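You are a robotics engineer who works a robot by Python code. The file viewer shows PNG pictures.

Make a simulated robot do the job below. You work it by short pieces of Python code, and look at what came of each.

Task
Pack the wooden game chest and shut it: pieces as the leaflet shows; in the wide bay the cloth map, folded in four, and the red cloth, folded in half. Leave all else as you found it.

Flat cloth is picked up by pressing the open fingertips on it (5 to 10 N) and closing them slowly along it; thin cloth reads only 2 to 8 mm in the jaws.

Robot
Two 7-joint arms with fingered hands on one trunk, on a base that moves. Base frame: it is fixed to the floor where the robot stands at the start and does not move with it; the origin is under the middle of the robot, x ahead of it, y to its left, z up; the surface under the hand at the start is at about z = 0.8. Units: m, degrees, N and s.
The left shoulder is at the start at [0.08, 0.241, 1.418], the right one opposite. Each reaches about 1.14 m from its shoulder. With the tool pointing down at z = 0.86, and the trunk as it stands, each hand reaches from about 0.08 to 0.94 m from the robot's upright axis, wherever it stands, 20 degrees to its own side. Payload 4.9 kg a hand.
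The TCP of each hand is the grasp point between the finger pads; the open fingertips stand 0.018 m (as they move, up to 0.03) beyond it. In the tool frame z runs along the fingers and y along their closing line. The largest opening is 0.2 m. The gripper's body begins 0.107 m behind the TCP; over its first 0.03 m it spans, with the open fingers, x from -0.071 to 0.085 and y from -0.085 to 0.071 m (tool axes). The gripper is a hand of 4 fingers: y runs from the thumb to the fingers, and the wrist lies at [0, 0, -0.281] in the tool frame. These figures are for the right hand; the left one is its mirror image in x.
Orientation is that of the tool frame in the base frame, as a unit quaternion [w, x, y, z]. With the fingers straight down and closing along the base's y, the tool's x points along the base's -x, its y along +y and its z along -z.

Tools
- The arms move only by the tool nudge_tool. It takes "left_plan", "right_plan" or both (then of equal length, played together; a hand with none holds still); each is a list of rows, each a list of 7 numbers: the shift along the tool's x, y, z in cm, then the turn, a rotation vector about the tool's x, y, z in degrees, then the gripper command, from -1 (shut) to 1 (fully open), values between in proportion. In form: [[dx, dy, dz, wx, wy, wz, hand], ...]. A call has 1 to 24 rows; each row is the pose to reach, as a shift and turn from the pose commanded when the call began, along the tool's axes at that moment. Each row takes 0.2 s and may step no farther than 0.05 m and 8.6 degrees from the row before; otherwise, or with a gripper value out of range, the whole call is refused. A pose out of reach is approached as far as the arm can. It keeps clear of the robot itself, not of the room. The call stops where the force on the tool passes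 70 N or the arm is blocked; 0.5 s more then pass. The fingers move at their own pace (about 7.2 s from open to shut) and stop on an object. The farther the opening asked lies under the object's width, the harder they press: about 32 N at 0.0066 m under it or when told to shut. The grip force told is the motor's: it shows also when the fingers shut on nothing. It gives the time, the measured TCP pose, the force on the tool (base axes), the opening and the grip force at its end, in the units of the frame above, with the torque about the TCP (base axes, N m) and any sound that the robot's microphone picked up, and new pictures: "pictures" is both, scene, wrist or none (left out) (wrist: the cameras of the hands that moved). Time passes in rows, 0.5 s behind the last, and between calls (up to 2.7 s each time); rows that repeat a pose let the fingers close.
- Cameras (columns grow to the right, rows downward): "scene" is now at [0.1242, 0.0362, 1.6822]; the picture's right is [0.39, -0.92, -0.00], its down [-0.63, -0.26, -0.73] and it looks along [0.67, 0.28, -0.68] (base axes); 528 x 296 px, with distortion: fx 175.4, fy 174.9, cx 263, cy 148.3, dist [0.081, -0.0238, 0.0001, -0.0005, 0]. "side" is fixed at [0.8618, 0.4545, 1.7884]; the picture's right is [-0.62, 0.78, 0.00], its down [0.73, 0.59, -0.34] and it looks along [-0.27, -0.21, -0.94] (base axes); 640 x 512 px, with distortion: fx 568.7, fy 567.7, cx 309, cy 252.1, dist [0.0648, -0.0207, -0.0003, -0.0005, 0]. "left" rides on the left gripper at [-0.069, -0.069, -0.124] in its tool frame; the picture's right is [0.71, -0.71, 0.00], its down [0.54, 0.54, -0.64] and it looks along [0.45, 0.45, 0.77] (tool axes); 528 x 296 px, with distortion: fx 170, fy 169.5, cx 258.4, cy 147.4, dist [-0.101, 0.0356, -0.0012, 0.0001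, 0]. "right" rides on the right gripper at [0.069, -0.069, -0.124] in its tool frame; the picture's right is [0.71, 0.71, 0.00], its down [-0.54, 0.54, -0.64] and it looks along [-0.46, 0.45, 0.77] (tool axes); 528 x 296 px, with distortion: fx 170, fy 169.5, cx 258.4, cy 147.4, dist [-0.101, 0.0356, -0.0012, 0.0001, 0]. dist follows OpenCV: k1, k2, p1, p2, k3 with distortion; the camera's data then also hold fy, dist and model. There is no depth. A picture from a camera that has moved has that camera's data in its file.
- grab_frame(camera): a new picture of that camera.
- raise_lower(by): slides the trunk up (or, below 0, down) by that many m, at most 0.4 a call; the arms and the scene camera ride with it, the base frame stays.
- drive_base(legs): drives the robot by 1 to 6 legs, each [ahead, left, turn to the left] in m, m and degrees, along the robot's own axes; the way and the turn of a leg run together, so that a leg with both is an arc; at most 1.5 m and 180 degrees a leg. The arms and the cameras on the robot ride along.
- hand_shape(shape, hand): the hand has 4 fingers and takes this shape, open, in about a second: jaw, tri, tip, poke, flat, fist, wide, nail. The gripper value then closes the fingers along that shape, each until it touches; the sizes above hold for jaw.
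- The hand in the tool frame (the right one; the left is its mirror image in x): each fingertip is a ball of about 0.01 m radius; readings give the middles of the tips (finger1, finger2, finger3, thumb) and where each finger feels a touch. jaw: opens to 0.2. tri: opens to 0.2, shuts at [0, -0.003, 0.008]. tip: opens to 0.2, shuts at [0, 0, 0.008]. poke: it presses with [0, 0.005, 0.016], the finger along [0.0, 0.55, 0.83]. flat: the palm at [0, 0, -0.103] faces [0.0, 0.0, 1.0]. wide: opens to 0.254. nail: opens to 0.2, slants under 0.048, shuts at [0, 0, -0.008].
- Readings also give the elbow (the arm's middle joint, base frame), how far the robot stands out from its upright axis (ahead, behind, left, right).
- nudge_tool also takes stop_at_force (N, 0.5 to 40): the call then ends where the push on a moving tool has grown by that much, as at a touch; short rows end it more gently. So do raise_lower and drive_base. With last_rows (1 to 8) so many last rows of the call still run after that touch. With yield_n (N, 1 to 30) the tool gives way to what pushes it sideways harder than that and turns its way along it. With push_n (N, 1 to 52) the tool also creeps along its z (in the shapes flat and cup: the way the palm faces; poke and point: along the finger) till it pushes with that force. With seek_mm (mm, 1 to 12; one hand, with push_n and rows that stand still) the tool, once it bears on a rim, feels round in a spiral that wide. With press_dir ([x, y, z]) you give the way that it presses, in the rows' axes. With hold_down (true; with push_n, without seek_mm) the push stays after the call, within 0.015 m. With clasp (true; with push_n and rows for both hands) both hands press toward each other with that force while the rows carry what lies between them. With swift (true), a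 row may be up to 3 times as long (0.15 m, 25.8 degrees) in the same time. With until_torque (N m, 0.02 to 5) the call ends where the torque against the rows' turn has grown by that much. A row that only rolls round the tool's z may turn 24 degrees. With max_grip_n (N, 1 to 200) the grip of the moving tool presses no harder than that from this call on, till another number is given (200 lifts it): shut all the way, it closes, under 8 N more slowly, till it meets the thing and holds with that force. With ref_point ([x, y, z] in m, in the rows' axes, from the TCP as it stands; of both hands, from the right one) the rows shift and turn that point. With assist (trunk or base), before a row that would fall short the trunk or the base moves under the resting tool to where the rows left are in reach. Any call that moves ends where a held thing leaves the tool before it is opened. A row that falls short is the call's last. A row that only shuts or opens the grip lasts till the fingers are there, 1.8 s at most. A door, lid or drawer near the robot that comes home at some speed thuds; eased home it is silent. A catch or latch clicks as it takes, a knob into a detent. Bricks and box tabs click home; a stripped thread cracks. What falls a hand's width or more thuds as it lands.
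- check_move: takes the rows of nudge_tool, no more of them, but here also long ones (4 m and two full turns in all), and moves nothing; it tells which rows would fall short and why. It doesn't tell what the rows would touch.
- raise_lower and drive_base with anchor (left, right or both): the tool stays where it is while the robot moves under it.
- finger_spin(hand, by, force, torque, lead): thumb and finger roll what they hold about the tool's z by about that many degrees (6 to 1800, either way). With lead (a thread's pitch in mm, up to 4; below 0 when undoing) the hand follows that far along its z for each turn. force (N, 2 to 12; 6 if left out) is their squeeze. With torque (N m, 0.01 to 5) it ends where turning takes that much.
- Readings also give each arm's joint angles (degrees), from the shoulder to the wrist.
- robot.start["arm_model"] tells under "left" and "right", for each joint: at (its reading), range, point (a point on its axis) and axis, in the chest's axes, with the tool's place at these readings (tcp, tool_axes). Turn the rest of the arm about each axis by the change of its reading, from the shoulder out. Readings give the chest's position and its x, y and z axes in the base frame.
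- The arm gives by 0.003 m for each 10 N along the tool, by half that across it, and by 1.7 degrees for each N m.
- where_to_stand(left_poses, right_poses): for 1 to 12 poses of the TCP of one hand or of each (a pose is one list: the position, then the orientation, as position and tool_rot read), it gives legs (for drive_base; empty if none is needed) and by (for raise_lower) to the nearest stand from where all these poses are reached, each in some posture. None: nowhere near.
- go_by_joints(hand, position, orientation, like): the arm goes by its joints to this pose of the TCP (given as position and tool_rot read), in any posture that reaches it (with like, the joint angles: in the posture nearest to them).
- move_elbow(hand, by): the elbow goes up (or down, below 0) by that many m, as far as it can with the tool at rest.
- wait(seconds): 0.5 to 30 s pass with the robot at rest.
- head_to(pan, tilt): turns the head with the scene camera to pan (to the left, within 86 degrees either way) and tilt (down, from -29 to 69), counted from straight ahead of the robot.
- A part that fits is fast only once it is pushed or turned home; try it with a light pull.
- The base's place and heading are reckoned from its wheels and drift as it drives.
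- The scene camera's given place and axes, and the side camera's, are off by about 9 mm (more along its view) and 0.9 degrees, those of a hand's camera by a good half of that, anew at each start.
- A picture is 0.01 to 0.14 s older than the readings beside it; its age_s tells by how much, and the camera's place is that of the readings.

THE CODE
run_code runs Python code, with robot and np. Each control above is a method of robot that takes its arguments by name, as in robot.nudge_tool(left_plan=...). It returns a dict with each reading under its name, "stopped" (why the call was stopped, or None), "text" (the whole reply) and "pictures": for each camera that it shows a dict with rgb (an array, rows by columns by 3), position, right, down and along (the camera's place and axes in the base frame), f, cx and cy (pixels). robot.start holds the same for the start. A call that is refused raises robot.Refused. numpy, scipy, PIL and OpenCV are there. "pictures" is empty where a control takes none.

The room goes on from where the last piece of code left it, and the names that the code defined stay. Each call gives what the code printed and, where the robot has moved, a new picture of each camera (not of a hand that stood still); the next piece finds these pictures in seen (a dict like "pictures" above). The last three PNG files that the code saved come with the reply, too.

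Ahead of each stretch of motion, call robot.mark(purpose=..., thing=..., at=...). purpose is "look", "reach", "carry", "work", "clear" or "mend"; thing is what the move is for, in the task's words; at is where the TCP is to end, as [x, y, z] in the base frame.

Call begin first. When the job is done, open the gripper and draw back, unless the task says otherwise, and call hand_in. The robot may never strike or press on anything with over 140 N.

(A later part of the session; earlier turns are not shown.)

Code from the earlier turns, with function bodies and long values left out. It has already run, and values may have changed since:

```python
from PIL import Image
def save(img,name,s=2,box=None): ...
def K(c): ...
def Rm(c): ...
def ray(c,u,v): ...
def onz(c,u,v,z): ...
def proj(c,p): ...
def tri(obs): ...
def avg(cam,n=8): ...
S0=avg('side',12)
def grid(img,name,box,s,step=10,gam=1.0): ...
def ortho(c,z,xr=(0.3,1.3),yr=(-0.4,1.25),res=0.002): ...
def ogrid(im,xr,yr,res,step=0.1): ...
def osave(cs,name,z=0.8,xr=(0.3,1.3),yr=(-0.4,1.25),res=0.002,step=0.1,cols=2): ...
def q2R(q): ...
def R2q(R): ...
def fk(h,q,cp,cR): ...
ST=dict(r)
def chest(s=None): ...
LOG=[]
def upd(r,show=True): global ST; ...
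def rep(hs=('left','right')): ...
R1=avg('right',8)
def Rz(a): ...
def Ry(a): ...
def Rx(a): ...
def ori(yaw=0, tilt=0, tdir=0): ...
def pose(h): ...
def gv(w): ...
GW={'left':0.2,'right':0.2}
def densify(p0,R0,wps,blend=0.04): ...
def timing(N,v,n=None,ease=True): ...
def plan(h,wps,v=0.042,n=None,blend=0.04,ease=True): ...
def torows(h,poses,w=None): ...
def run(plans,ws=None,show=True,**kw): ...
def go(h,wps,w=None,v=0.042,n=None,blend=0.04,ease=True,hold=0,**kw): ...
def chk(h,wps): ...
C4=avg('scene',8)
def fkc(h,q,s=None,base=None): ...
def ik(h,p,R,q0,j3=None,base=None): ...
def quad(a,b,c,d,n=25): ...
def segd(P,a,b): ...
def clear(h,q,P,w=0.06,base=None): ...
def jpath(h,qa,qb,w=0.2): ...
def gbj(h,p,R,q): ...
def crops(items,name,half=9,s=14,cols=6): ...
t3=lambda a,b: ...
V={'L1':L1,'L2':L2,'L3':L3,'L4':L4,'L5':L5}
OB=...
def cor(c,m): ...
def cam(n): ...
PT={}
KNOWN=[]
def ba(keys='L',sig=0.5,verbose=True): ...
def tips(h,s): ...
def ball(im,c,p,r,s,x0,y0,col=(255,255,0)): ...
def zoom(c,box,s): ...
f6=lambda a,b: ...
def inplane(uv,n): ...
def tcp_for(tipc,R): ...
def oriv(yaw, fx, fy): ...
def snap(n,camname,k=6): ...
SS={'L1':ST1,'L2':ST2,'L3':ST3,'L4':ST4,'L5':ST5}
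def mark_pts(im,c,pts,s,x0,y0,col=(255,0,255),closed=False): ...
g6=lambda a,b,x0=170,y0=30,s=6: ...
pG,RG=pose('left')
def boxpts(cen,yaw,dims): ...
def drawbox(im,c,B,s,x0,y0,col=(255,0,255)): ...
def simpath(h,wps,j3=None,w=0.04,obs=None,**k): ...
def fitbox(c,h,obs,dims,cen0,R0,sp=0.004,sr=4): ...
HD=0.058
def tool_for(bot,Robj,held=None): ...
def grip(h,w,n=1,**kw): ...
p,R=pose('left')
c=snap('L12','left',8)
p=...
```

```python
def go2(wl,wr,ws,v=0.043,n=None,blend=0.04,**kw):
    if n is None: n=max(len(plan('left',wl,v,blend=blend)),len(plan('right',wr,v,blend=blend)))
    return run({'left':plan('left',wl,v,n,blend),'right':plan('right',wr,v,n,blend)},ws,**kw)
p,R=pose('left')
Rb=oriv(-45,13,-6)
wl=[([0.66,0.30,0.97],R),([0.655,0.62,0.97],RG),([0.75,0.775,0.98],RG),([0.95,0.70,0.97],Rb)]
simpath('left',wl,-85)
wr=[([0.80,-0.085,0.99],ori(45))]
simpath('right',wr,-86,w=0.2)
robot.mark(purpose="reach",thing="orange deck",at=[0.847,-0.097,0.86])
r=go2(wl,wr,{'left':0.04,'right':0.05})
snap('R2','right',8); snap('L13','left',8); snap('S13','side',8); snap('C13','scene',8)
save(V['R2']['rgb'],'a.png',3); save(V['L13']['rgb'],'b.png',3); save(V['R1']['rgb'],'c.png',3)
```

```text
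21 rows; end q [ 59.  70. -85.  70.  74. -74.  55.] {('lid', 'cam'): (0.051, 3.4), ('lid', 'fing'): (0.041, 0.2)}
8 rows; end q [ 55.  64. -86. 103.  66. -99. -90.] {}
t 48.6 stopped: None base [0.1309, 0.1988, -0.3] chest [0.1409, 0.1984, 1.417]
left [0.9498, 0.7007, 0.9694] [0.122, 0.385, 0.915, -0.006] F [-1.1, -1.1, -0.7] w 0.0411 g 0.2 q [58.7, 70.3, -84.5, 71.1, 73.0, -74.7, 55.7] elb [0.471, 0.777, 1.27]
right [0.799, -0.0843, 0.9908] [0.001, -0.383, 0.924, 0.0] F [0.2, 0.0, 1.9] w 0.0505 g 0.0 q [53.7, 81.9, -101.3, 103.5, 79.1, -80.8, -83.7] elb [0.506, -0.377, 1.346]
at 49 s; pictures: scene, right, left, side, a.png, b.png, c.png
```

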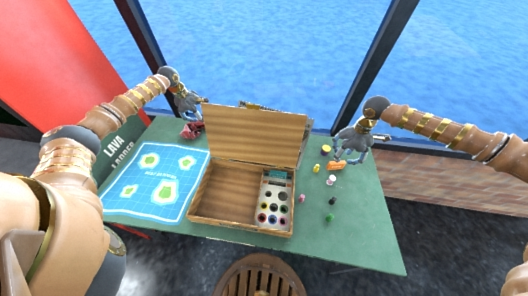

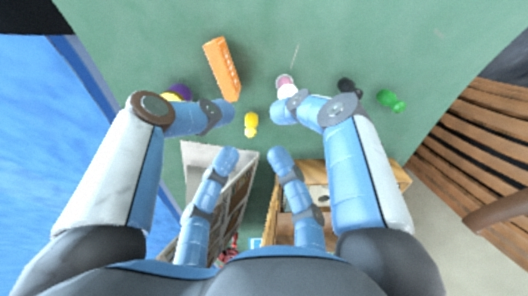

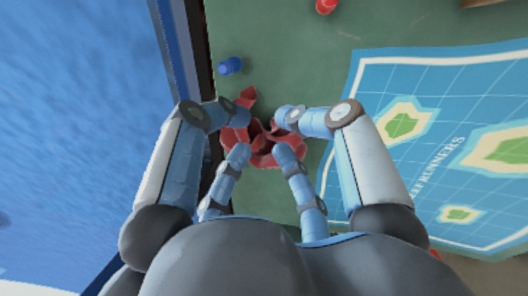

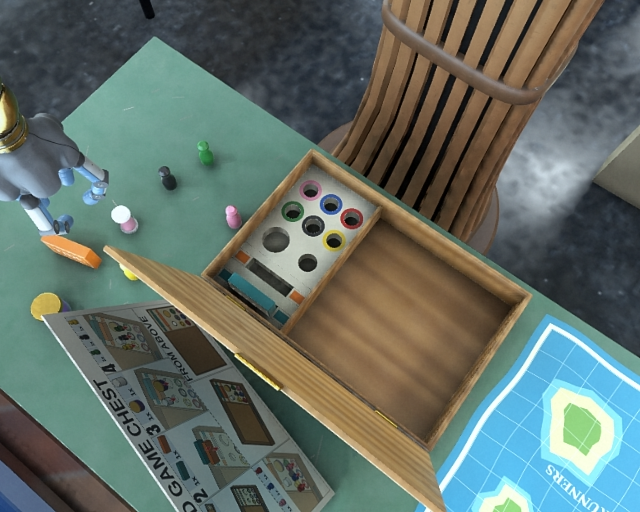

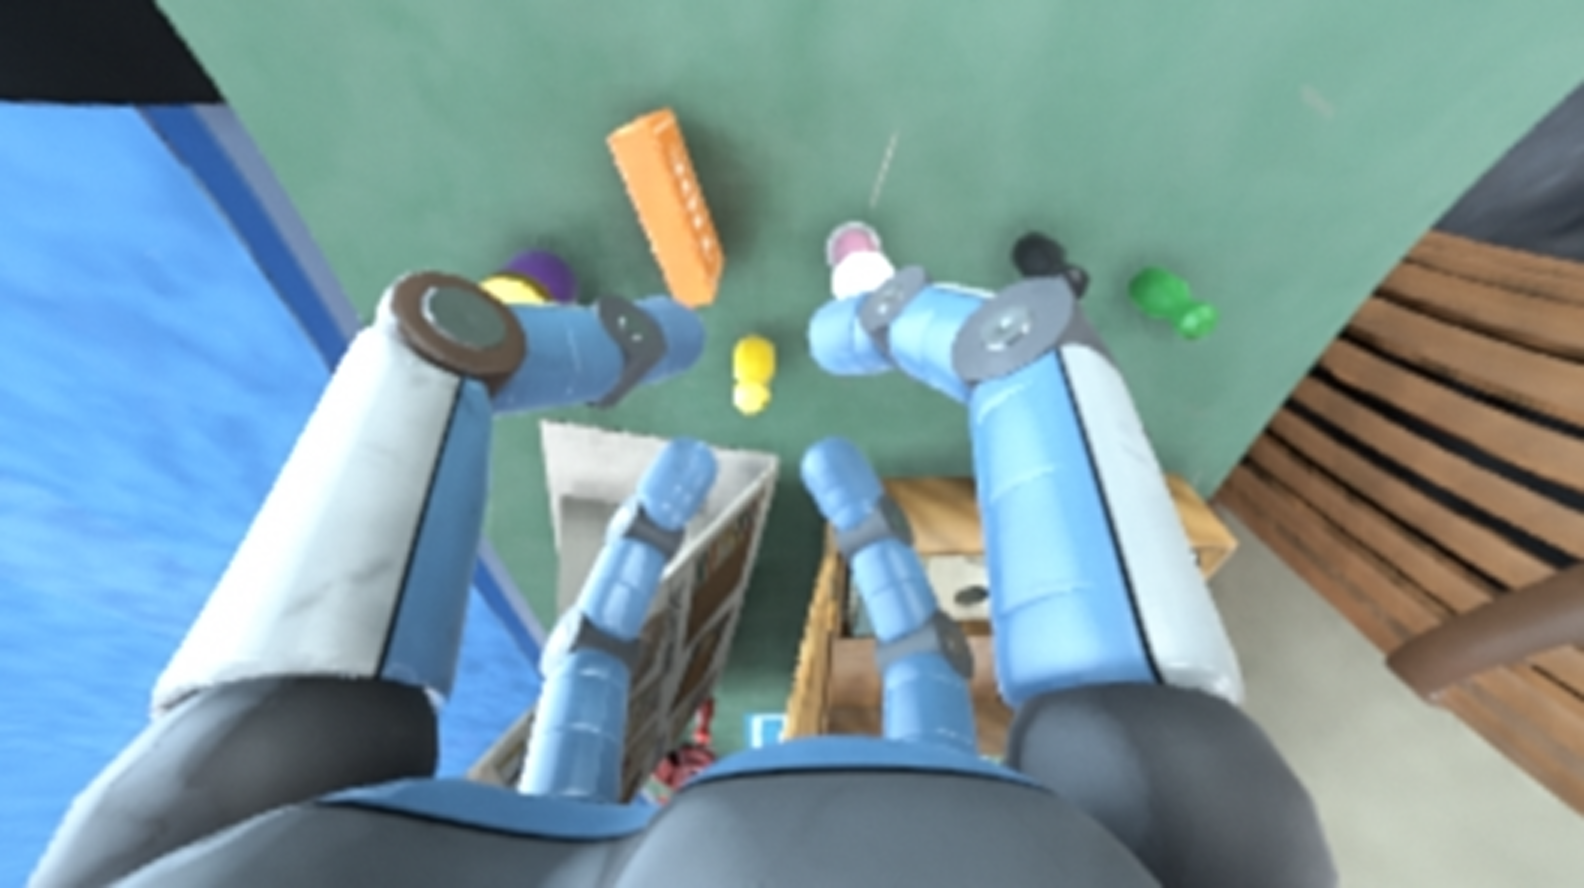

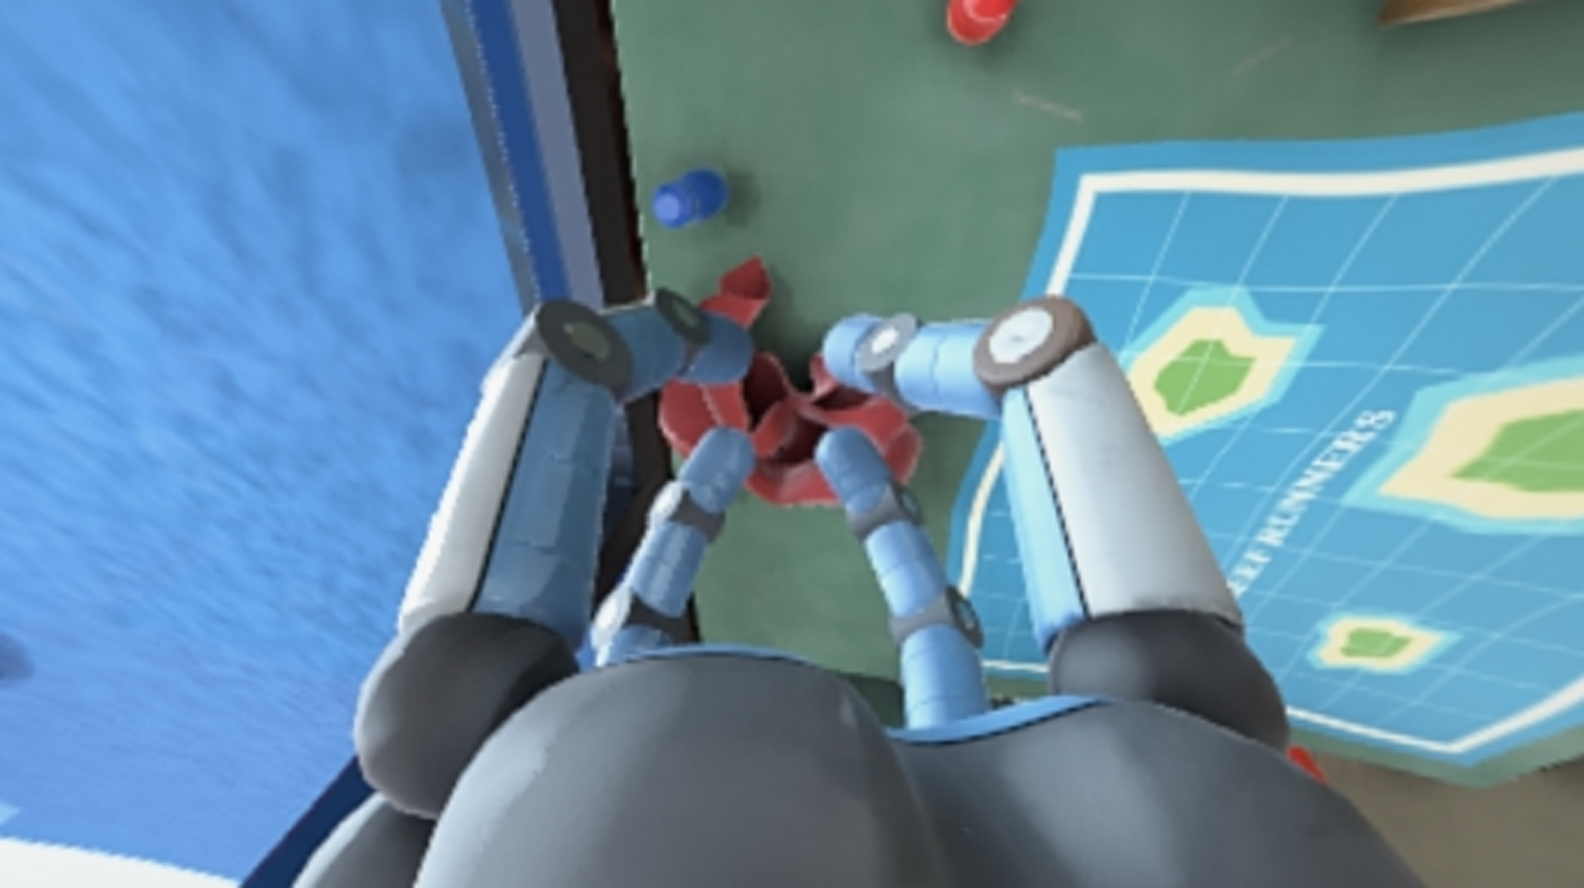

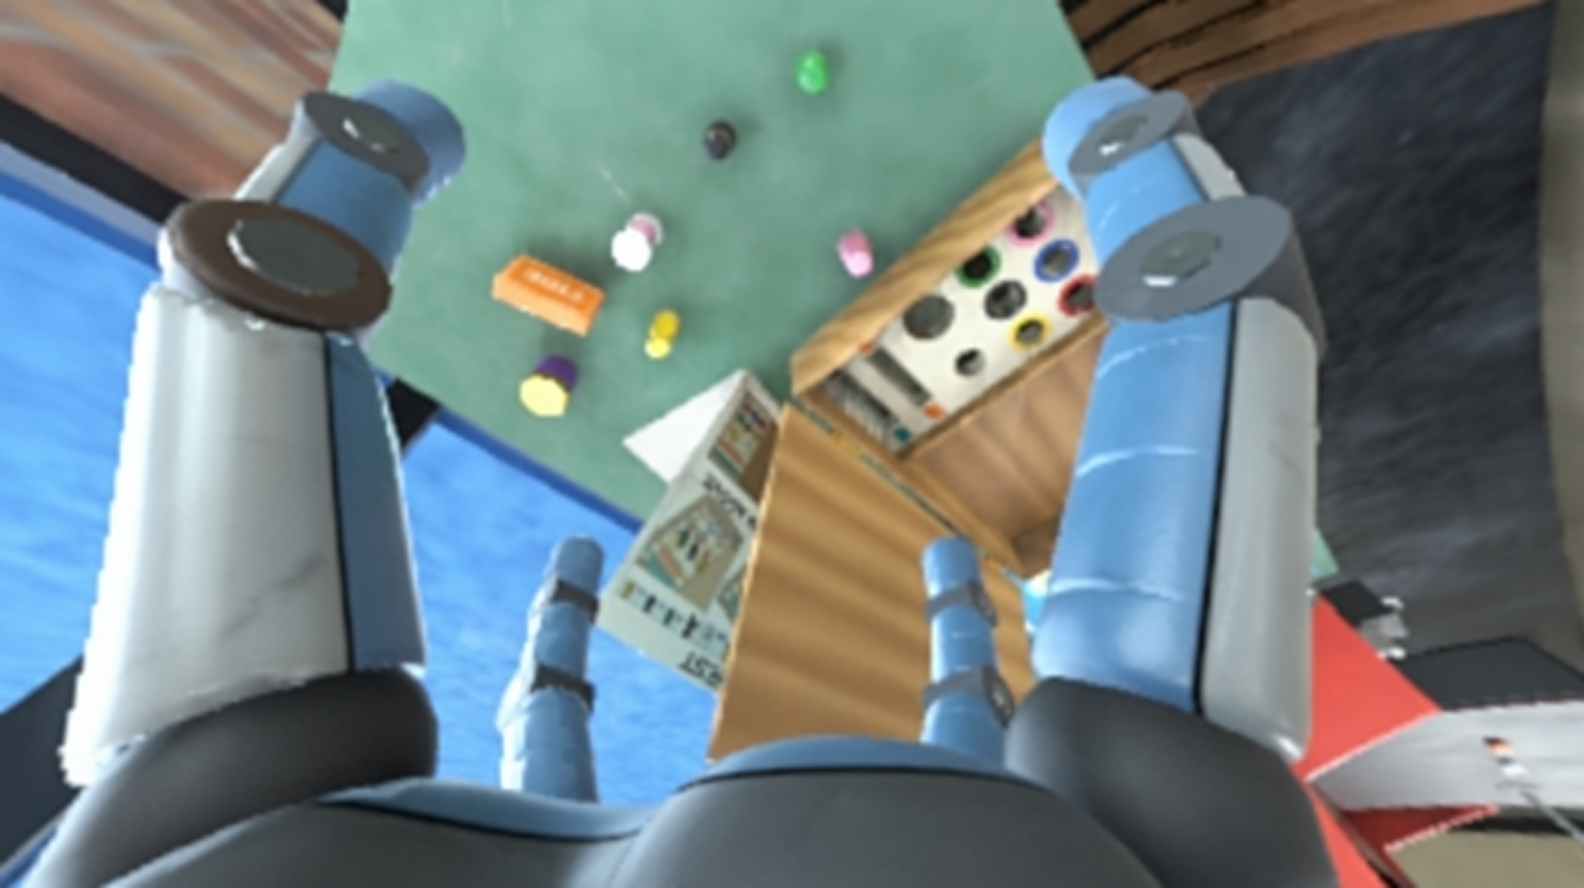

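```python
def addo(n,c,picks,x1,y1,res,z=0.837):
    for k,(X,Y) in picks.items(): OB.setdefault(k,{})[n]=tuple(proj(c,[x1-Y*res,y1-X*res,z])[0])
addo('S0',S0,dict(h_pink=(559,959),h_blue=(402,962),h_red=(245,964),h_green=(556,778),h_black=(399,781),h_yellow=(242,784),h_mid=(277,577),h_big=(518,572),oR=(601,364),oL=(193,372),tR=(599,218),tL=(191,226)),.78,.33,.0003)
addo('L8',cam('L8'),dict(h_pink=(471,892),h_blue=(315,893),h_red=(157,896),h_green=(468,710),h_black=(310,713),h_big=(433,502),oR=(514,294),tR=(513,147)),.76,.30,.0003)
addo('L9',cam('L9'),dict(h_pink=(468,891),h_blue=(312,893),h_red=(155,895),h_green=(466,710),h_black=(308,712),h_big=(430,503)),.76,.30,.0003)
addo('R1',R1,dict(h_blue=(246,666),h_red=(124,668),h_black=(244,528),h_yellow=(123,529),h_mid=(153,371),h_big=(337,370),oL=(92,216),tL=(85,102)),.76,.30,.0004)
addo('C4',C4,dict(h_pink=(336,662),h_blue=(217,661),h_red=(95,662),h_green=(334,523),h_black=(213,524),h_yellow=(94,527),h_mid=(125,369),h_big=(302,368),oR=(370,213),oL=(55,215)),.76,.30,.0004)
OB.update({
'o_nr':{'S0':(46.3,229.8),'R1':t3(494,278),'R2':t3(644,118)},
'o_fr':{'S0':(39.8,239.5),'R1':t3(491,297),'R2':t3(607,136)},
'o_fl':{'S0':(84.5,258.5),'R1':t3(585,335),'R2':t3(682,309)},
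'o_nl':{'S0':(90.2,248.2),'R1':t3(591,316),'R2':t3(713,302)},
'timer':{'S0':(120.3,213.8),'R1':t3(631,249),'C4':(332,177.5)},
'cup':{'S0':(45.3,306.2),'R1':t3(544,395),'C13':(326.3,148.3)},
'green':{'S0':(201.7,143.3),'R2':t3(1199,321),'C4':(330.7,215)},
'black':{'S0':(162.7,169),'R1':t3(717,143),'C4':(334.3,197.5)},
'pink':{'S0':(230.5,208.3),'R1':t3(860,264),'C4':(302.3,195)},
'yellow':{'R1':t3(656,346),'R2':t3(750,402),'C4':(317.3,164.8)},
'leafFR':{'R1':t3(745,367),'R2':t3(780,455)},
'leafBR':{'R1':t3(622,440),'R2':t3(540,420)},
'chFRt':{'S0':(311.3,148.3),'R2':t3(1239,544),'C4':(292,233)},
'chFLt':{'S13':(531,294.5),'C4':(185.7,215.7)},
'bluetop':{'L2':(322.3,88.3),'L13':t3(669,208)},
})
ks=['o_nr','o_fr','o_fl','o_nl','timer','cup','green','black','pink','yellow','leafFR','leafBR','chFRt','chFLt','bluetop']
crops([(k+' '+n,V[n],*uv) for k in ks for n,uv in OB[k].items()],'a.png',half=8,s=11,cols=8)
c=cam('R2'); im=zoom(c,(170,70,350,210),7)
for p in tips('right',SS['R2']): ball(im,c,p,0.01,7,170,70)
Image.fromarray(im).save('b.png'); print(proj(c,tips('right',SS['R2'])).round(1))
```

```text
[[288.1 114.5]
 [281.7 156.4]
 [235.4 156.8]
 [231.5 115.1]]
at 49 s; pictures: a.png, b.png
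```

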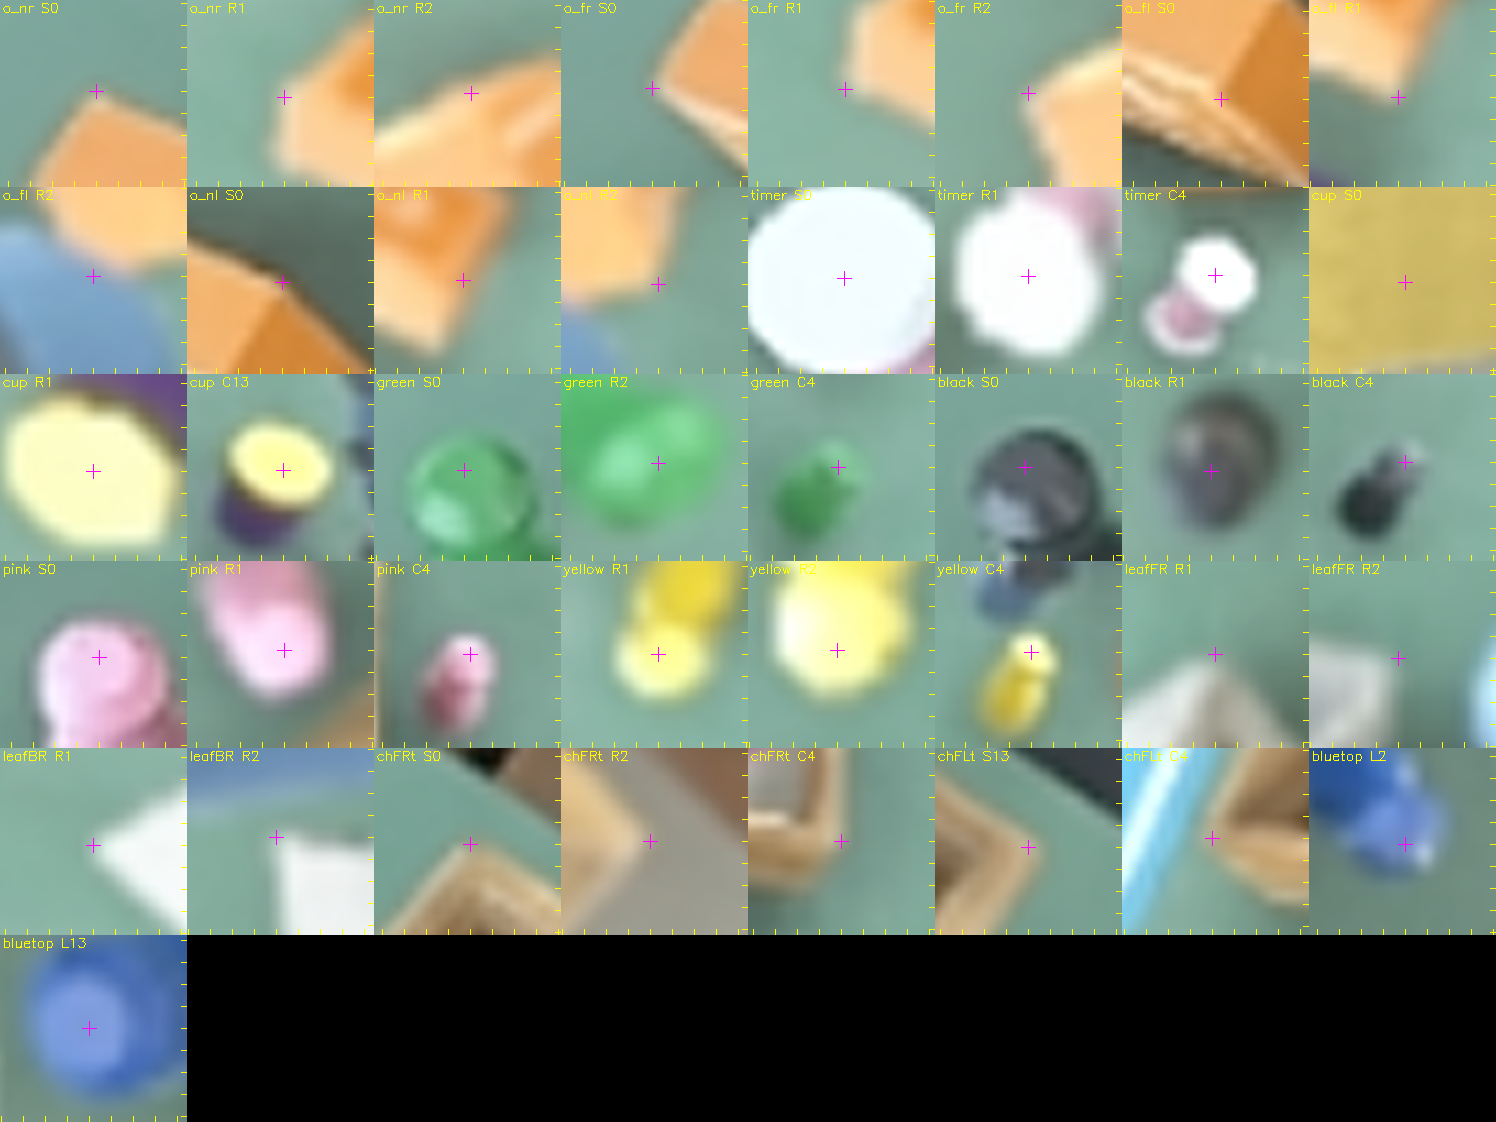

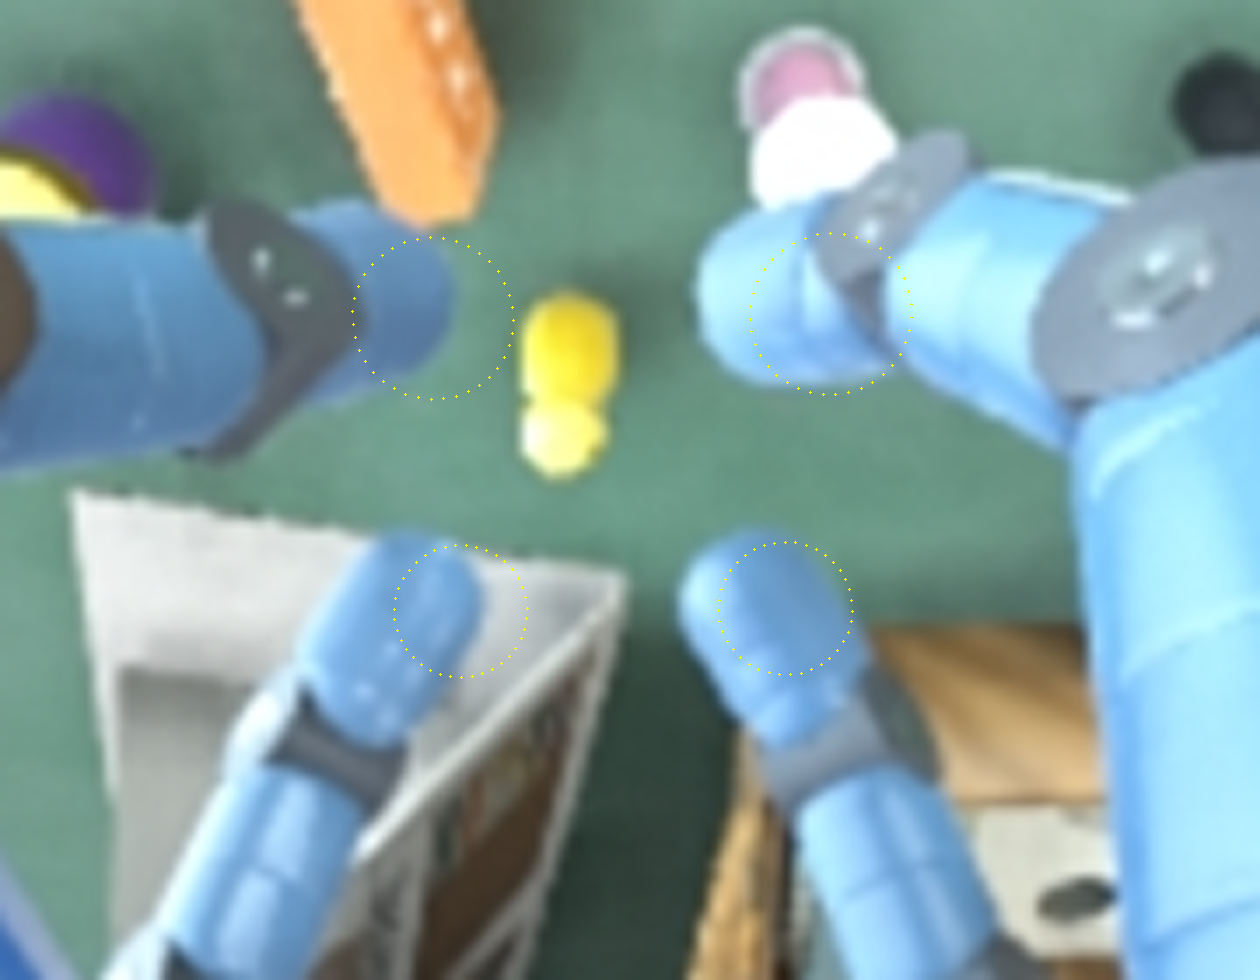

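```python
f7=lambda a,b:(170+a/7-.5,70+b/7-.5)
T=tips('right',SS['R2'])
for p,uv in zip(T,[f7(783,293),f7(752,600),f7(410,598),f7(368,288)]): KNOWN.append(('R2',p,uv,0.8))
del OB['o_fl']['R2']; del OB['o_nr']['R2']
def sh(k,n,du,dv): OB[k][n]=(OB[k][n][0]+du,OB[k][n][1]+dv)
sh('o_fr','R2',-.5,0); sh('o_nl','R2',.3,.5); sh('green','R2',1.2,-1.2); sh('green','S0',.3,0); sh('pink','R1',0,.5); sh('yellow','R1',0,.5); sh('yellow','R2',-.3,.7); sh('chFLt','S13',1,0); sh('black','S0',.6,0); sh('leafBR','R2',0,-.6);sh('bluetop','L13',-.3,0)
ba('LRSC')
```

```text
L [-5.7  4.1 -6.5] [ 0.26  0.83 -0.15]
R [6.7 2.9 6.3] [ 0.34 -0.07  0.05]
S [-3.8  1.3  0.7] [ 0.2  -0.04  0.02]
C [ 2.3 -0.  -6.1] [-0.14  0.29 -0.19]
rms 0.31 [('known', 'L5', array([-0.5,  1.7]))]
mapBR [0.8461 0.6253 0.7994]
chBLb [0.7412 0.5822 0.8021]
leafFL [0.8773 0.5124 0.8081]
redtop [0.8965 0.5712 0.8613]
d_nl [0.9369 0.6906 0.859 ]
d_fl [0.9579 0.692  0.859 ]
d_nr [0.9374 0.6039 0.8596]
d_fr [0.9573 0.6047 0.8611]
h_pink [0.493  0.158  0.8378]
h_blue [0.4927 0.2048 0.8385]
h_red [0.492  0.2519 0.8388]
h_green [0.5478 0.1588 0.8387]
h_black [0.5471 0.206  0.839 ]
h_yellow [0.5465 0.253  0.8392]
h_mid [0.6086 0.2421 0.8385]
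h_big [0.6096 0.1698 0.8382]
oR [0.6721 0.1453 0.8389]
oL [0.6699 0.2673 0.8376]
tR [0.7159 0.1459 0.8391]
tL [0.7138 0.268  0.8391]
o_nr [ 0.8506 -0.1462  0.8598]
o_fr [ 0.87   -0.1425  0.8573]
o_fl [ 0.8465 -0.0574  0.8567]
o_nl [ 0.827  -0.0628  0.8578]
timer [ 0.7485 -0.072   0.8537]
cup [ 0.9461 -0.0516  0.846 ]
green [ 0.5511 -0.0561  0.8537]
black [ 0.636  -0.0728  0.8577]
pink [0.6202 0.076  0.8608]
yellow [0.8101 0.0015 0.8588]
leafFR [0.7921 0.096  0.7991]
leafBR [0.9804 0.0591 0.7976]
chFRt [0.4409 0.1177 0.8776]
chFLt [0.4334 0.5744 0.8806]
bluetop [1.0299 0.6554 0.8643]
at 49 s; pictures: none, as the robot has not moved
```

```python
oc=np.mean([PT[k] for k in ['o_nr','o_fr','o_fl','o_nl']],0); print(oc)
Rg=ori(60.6); pg=tcp_for([oc[0],oc[1],0.8505],Rg)
r=go('right',[(pg+[-0.005,0.002,0.06],Rg),(pg+[0,0,0.028],Rg)],w=0.046,v=0.03,blend=0.02)
c=snap('R3','right')
im=zoom(c,(170,30,350,200),6); drawbox(im,c,boxpts(oc,15.6,(0.087,0.020,0.058)),6,170,30)
for p in tips('right',ST): ball(im,c,p,0.01,6,170,30)
Image.fromarray(im).save('a.png')
```

```text
[ 0.84853345 -0.10222787  0.85790488]
t 50.2 stopped: None base [0.1309, 0.1988, -0.3] chest [0.1413, 0.1985, 1.4168]
right [0.8487, -0.1023, 0.8862] [-0.002, -0.504, 0.864, -0.001] F [-0.5, 0.4, 2.3] w 0.0458 g 0.1 q [48.3, 76.0, -106.4, 87.5, 75.9, -73.5, -107.5] elb [0.528, -0.34, 1.297]
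at 50 s; pictures: scene, right, side, a.png
```

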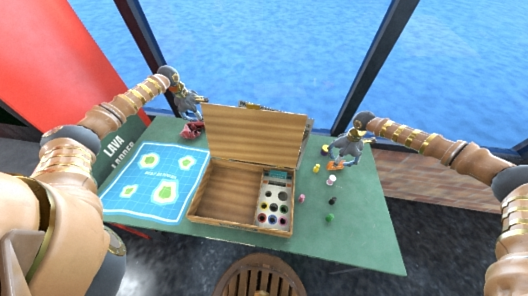

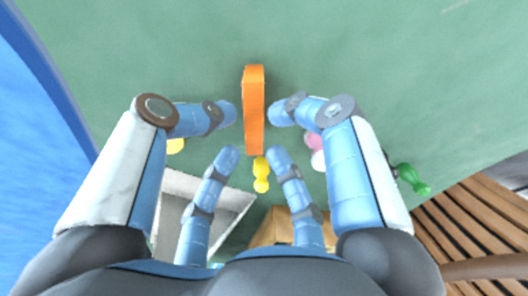

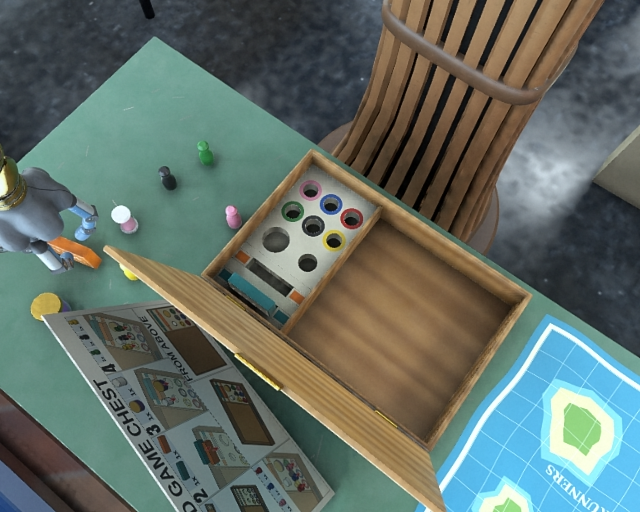

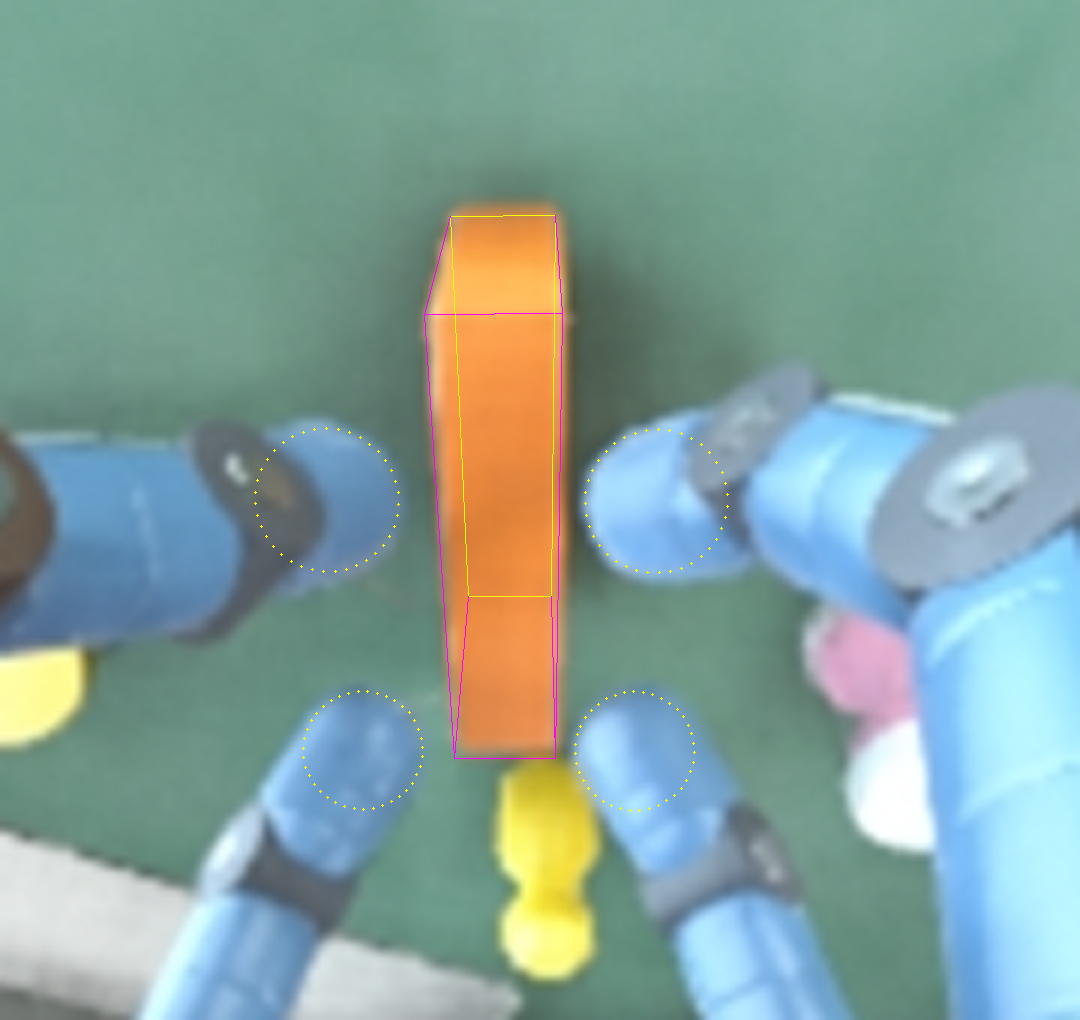

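```python
pg=tcp_for([oc[0]-0.0002,oc[1]-0.0012,0.8505],Rg)
r=go('right',[(pg,Rg)],w=0.046,v=0.012,stop_at_force=6)
r=grip('right',0.028,3,max_grip_n=12)
pG,RG=pose('right')
HELD={'p':RG.T@(np.array([pg[0],pg[1],0.800])-pG),'R':RG.T@Rz(15.6)}
Rins=Rz(1.0)@Ry(-3)
pH,RH=tool_for([0.671,0.2063,0.850],Rins)
wps=[(pG+[-0.003,0,0.06],RG),([0.74,-0.06,0.965],ori(52)),([0.655,0.09,0.968],RH),([0.662,0.204,0.962],RH),(pH,RH)]
simpath('right',wps,-100,w=0.03,blend=0.025)
if ST['right_grip_force']>8 and ST['right_width']>0.03:
    robot.mark(purpose="carry",thing="orange deck",at=[0.671,0.206,0.88])
    r=go('right',wps,w=0.028,v=0.036,blend=0.025)
    c=snap('R4','right',8); snap('S14','side',6)
    grid(c['rgb'],'a.png',(195,30,310,185),8,5)
    osave([c],'b.png',z=0.8387,xr=(0.44,0.76),yr=(0.11,0.30),res=0.0003,step=0.02,cols=1)
```

```text
t 51.8 stopped: None base [0.1309, 0.1988, -0.3] chest [0.1414, 0.1985, 1.417]
right [0.8482, -0.1027, 0.8589] [0.0, -0.504, 0.864, 0.001] F [-0.7, 0.3, 0.6] w 0.0458 g 0.1 q [47.8, 74.4, -108.0, 85.3, 75.0, -71.1, -108.3] elb [0.528, -0.335, 1.285]
grip right 0.0339 12.5 [0.8481, -0.1028, 0.8587] F [-0.7, 0.4, 0.8] None [[0.0186, -0.0031, 0.0059], [-0.0013, 0.0162, 0.0059], [-0.0171, 0.0036, 0.0057], [0.0057, -0.0174, 0.0058]] []
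15 rows; end q [  31.   61. -100.  113.   57.  -92.  -52.] {('lid', 'body'): (0.052, 5.0), ('lid', 'fing'): (0.046, 5.0)}
t 57.7 stopped: None base [0.1309, 0.1988, -0.3] chest [0.141, 0.2001, 1.4169]
right [0.6665, 0.2066, 0.9086] [0.026, -0.391, 0.92, -0.008] F [0.3, 0.9, 0.4] w 0.0337 g 11.6 q [27.8, 70.0, -106.1, 112.6, 61.9, -83.3, -46.9] elb [0.599, -0.204, 1.254]
['right_touch: [[0.0179, -0.0032, 0.0056], [-0.0024, 0.0172, 0.0061], [-0.0181, 0.0025, 0.0067], [0.0051, -0.0179, 0.0062]]']
at 58 s; pictures: scene, right, side, a.png, b.png
```

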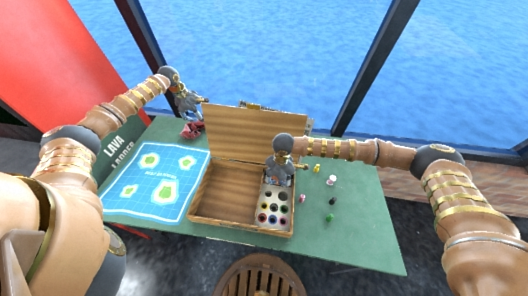

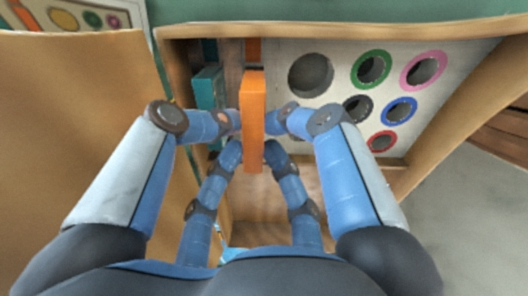

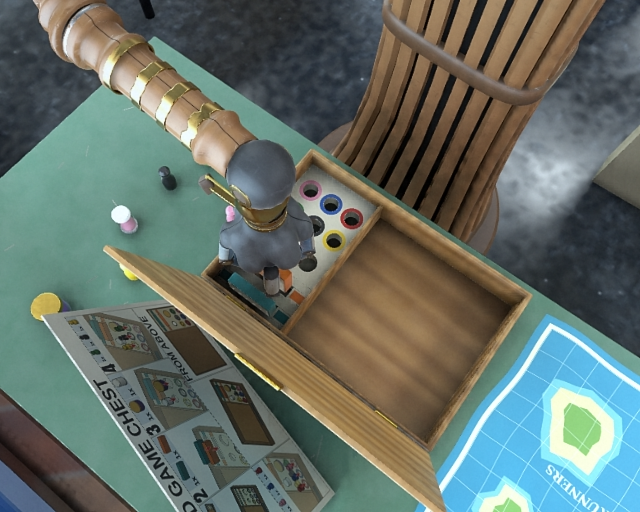

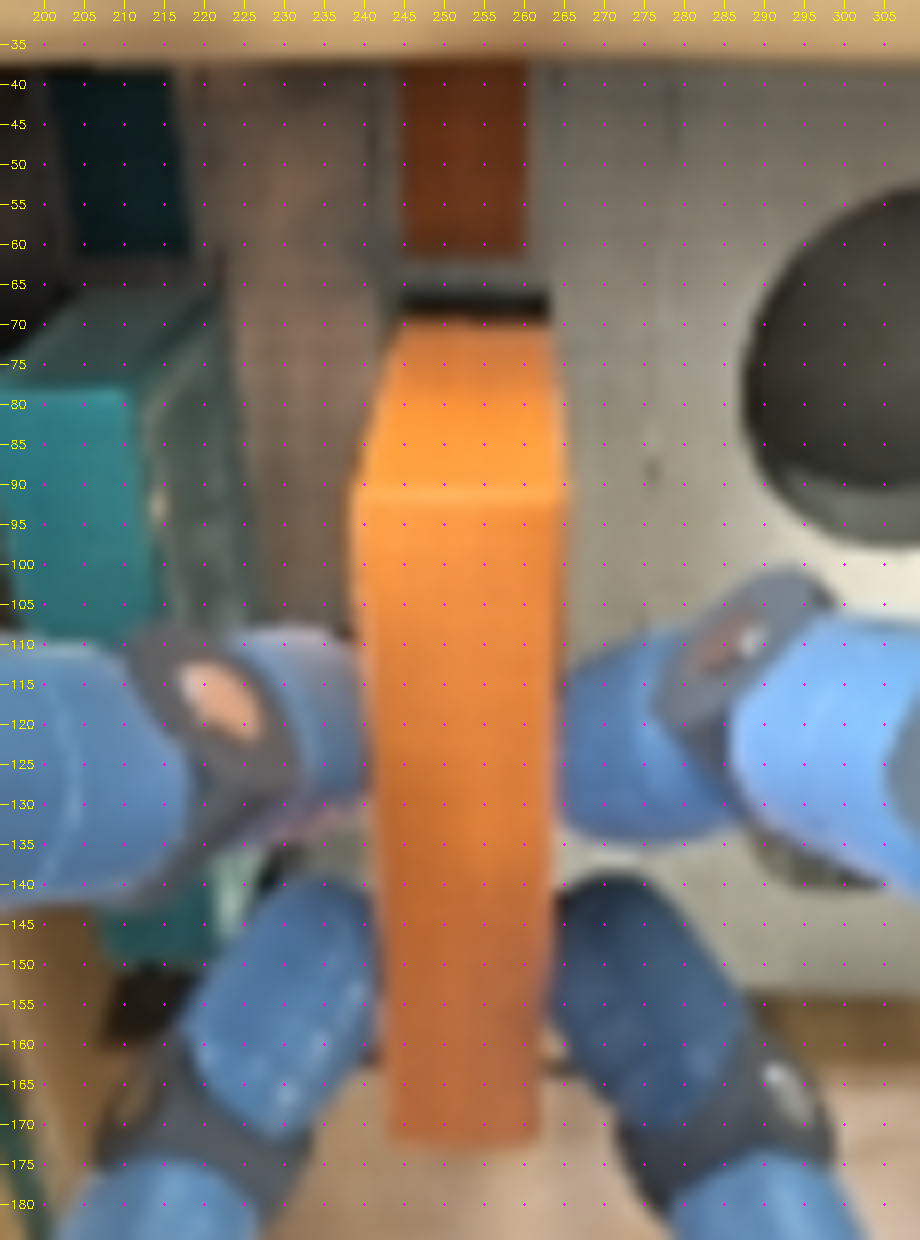

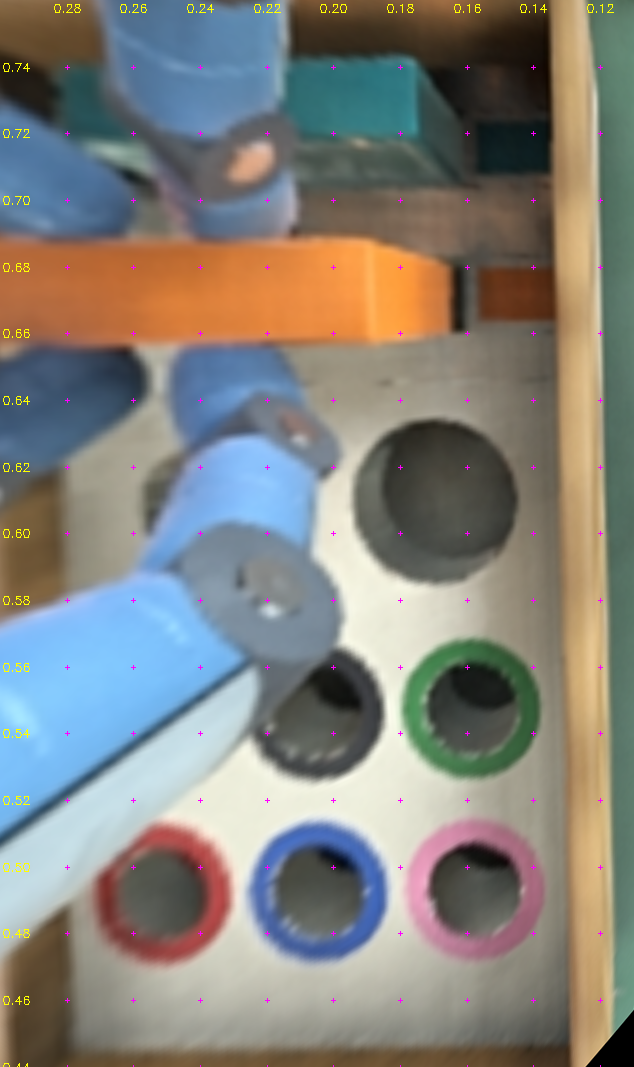

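```python
addo('R4',cam('R4'),dict(h_pink=(475,890),h_blue=(318,892),h_red=(162,894),h_green=(472,708),h_big=(435,501)),.76,.30,.0003)
p,R=pose('right'); Rd0=R@HELD['R']; cen0=p+R@HELD['p']+Rd0@[0,0,HD]
obsd={3:(238.5,91.2),0:(265.3,91.2),2:(243,172.5),1:(262,172.5),7:(244.5,69.3),4:(263.2,69.5)}
cen,Rd,loc=fitbox(cam('R4'),'right',obsd,(0.087,0.0208,HD),cen0,Rd0)
print((cen+Rd@[0,0,-HD]).round(4),Rd.round(3))
HELD={'p':R.T@(cen+Rd@[0,0,-HD]-p),'R':R.T@Rd}
print([onz(cam('R4'),u,v,0.8387).round(4) for u,v in [(242.3,66),(263.3,66.2),(245,62),(260.5,62)]])
```

```text
shift [-0.3 -1.3  0.8] rot [ 0.2 -0.  -1. ] res [-0.9 -0.2  0.9  0.2 -0.4 -0.5  0.5 -0.2 -1.1  0.3  1.   0.4]
[0.6695 0.205  0.8507] [[ 0.998 -0.002 -0.055]
 [ 0.001  1.    -0.007]
 [ 0.055  0.006  0.998]]
[array([0.6827, 0.1611, 0.8387]), array([0.6605, 0.1607, 0.8387]), array([0.6798, 0.157 , 0.8387]), array([0.6636, 0.1566, 0.8387])]
at 58 s; pictures: none, as the robot has not moved
```

```python
Rins=Rz(0.9)@Ry(-3)
p1,R1_=tool_for([0.6708,0.2062,0.843],Rins); p2,_=tool_for([0.6713,0.2062,0.822],Rins)
r=go('right',[(p1,R1_),(p2,R1_)],w=0.028,v=0.005,blend=0.002,stop_at_force=5)
print(p2)
if not r['stopped'] and abs(ST['right_contact_force'][2])<4:
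    robot.mark(purpose="clear",thing="orange deck",at=[0.66,0.2,0.93])
    r=grip('right',0.043,2)
    p,R=pose('right')
    r=go('right',[(p+[-0.001,0,0.018],R),(p+[-0.015,-0.01,0.05],R)],w=0.043,v=0.02,blend=0.008)
c=snap('R5','right',6); grid(c['rgb'],'a.png',(175,10,320,165),8,5)
```

```text
t 59.8 stopped: None base [0.1309, 0.1988, -0.3] chest [0.1411, 0.2001, 1.4169]
right [0.669, 0.2083, 0.8802] [0.024, -0.398, 0.917, -0.013] F [0.1, -0.1, 1.1] w 0.0343 g 12.1 q [27.0, 68.4, -107.9, 109.8, 60.1, -81.8, -48.5] elb [0.597, -0.197, 1.241]
['right_touch: [[0.0181, -0.0024, 0.0062], [-0.0032, 0.0169, 0.0066], [-0.0182, 0.0028, 0.006], [0.0043, -0.0178, 0.0065]]']
[0.66842039 0.20815251 0.87985371]
grip right 0.041 0.0 [0.6689, 0.2077, 0.8799] F [0.2, -0.8, 1.7] None None []
t 62.8 stopped: None base [0.1309, 0.1988, -0.3] chest [0.141, 0.1999, 1.4169]
right [0.654, 0.1977, 0.9295] [0.024, -0.397, 0.917, -0.012] F [-0.5, 0.9, 1.2] w 0.0425 g 0.0 q [29.1, 70.9, -105.1, 116.2, 62.8, -85.7, -46.2] elb [0.598, -0.214, 1.261]
at 63 s; pictures: scene, right, side, a.png
```

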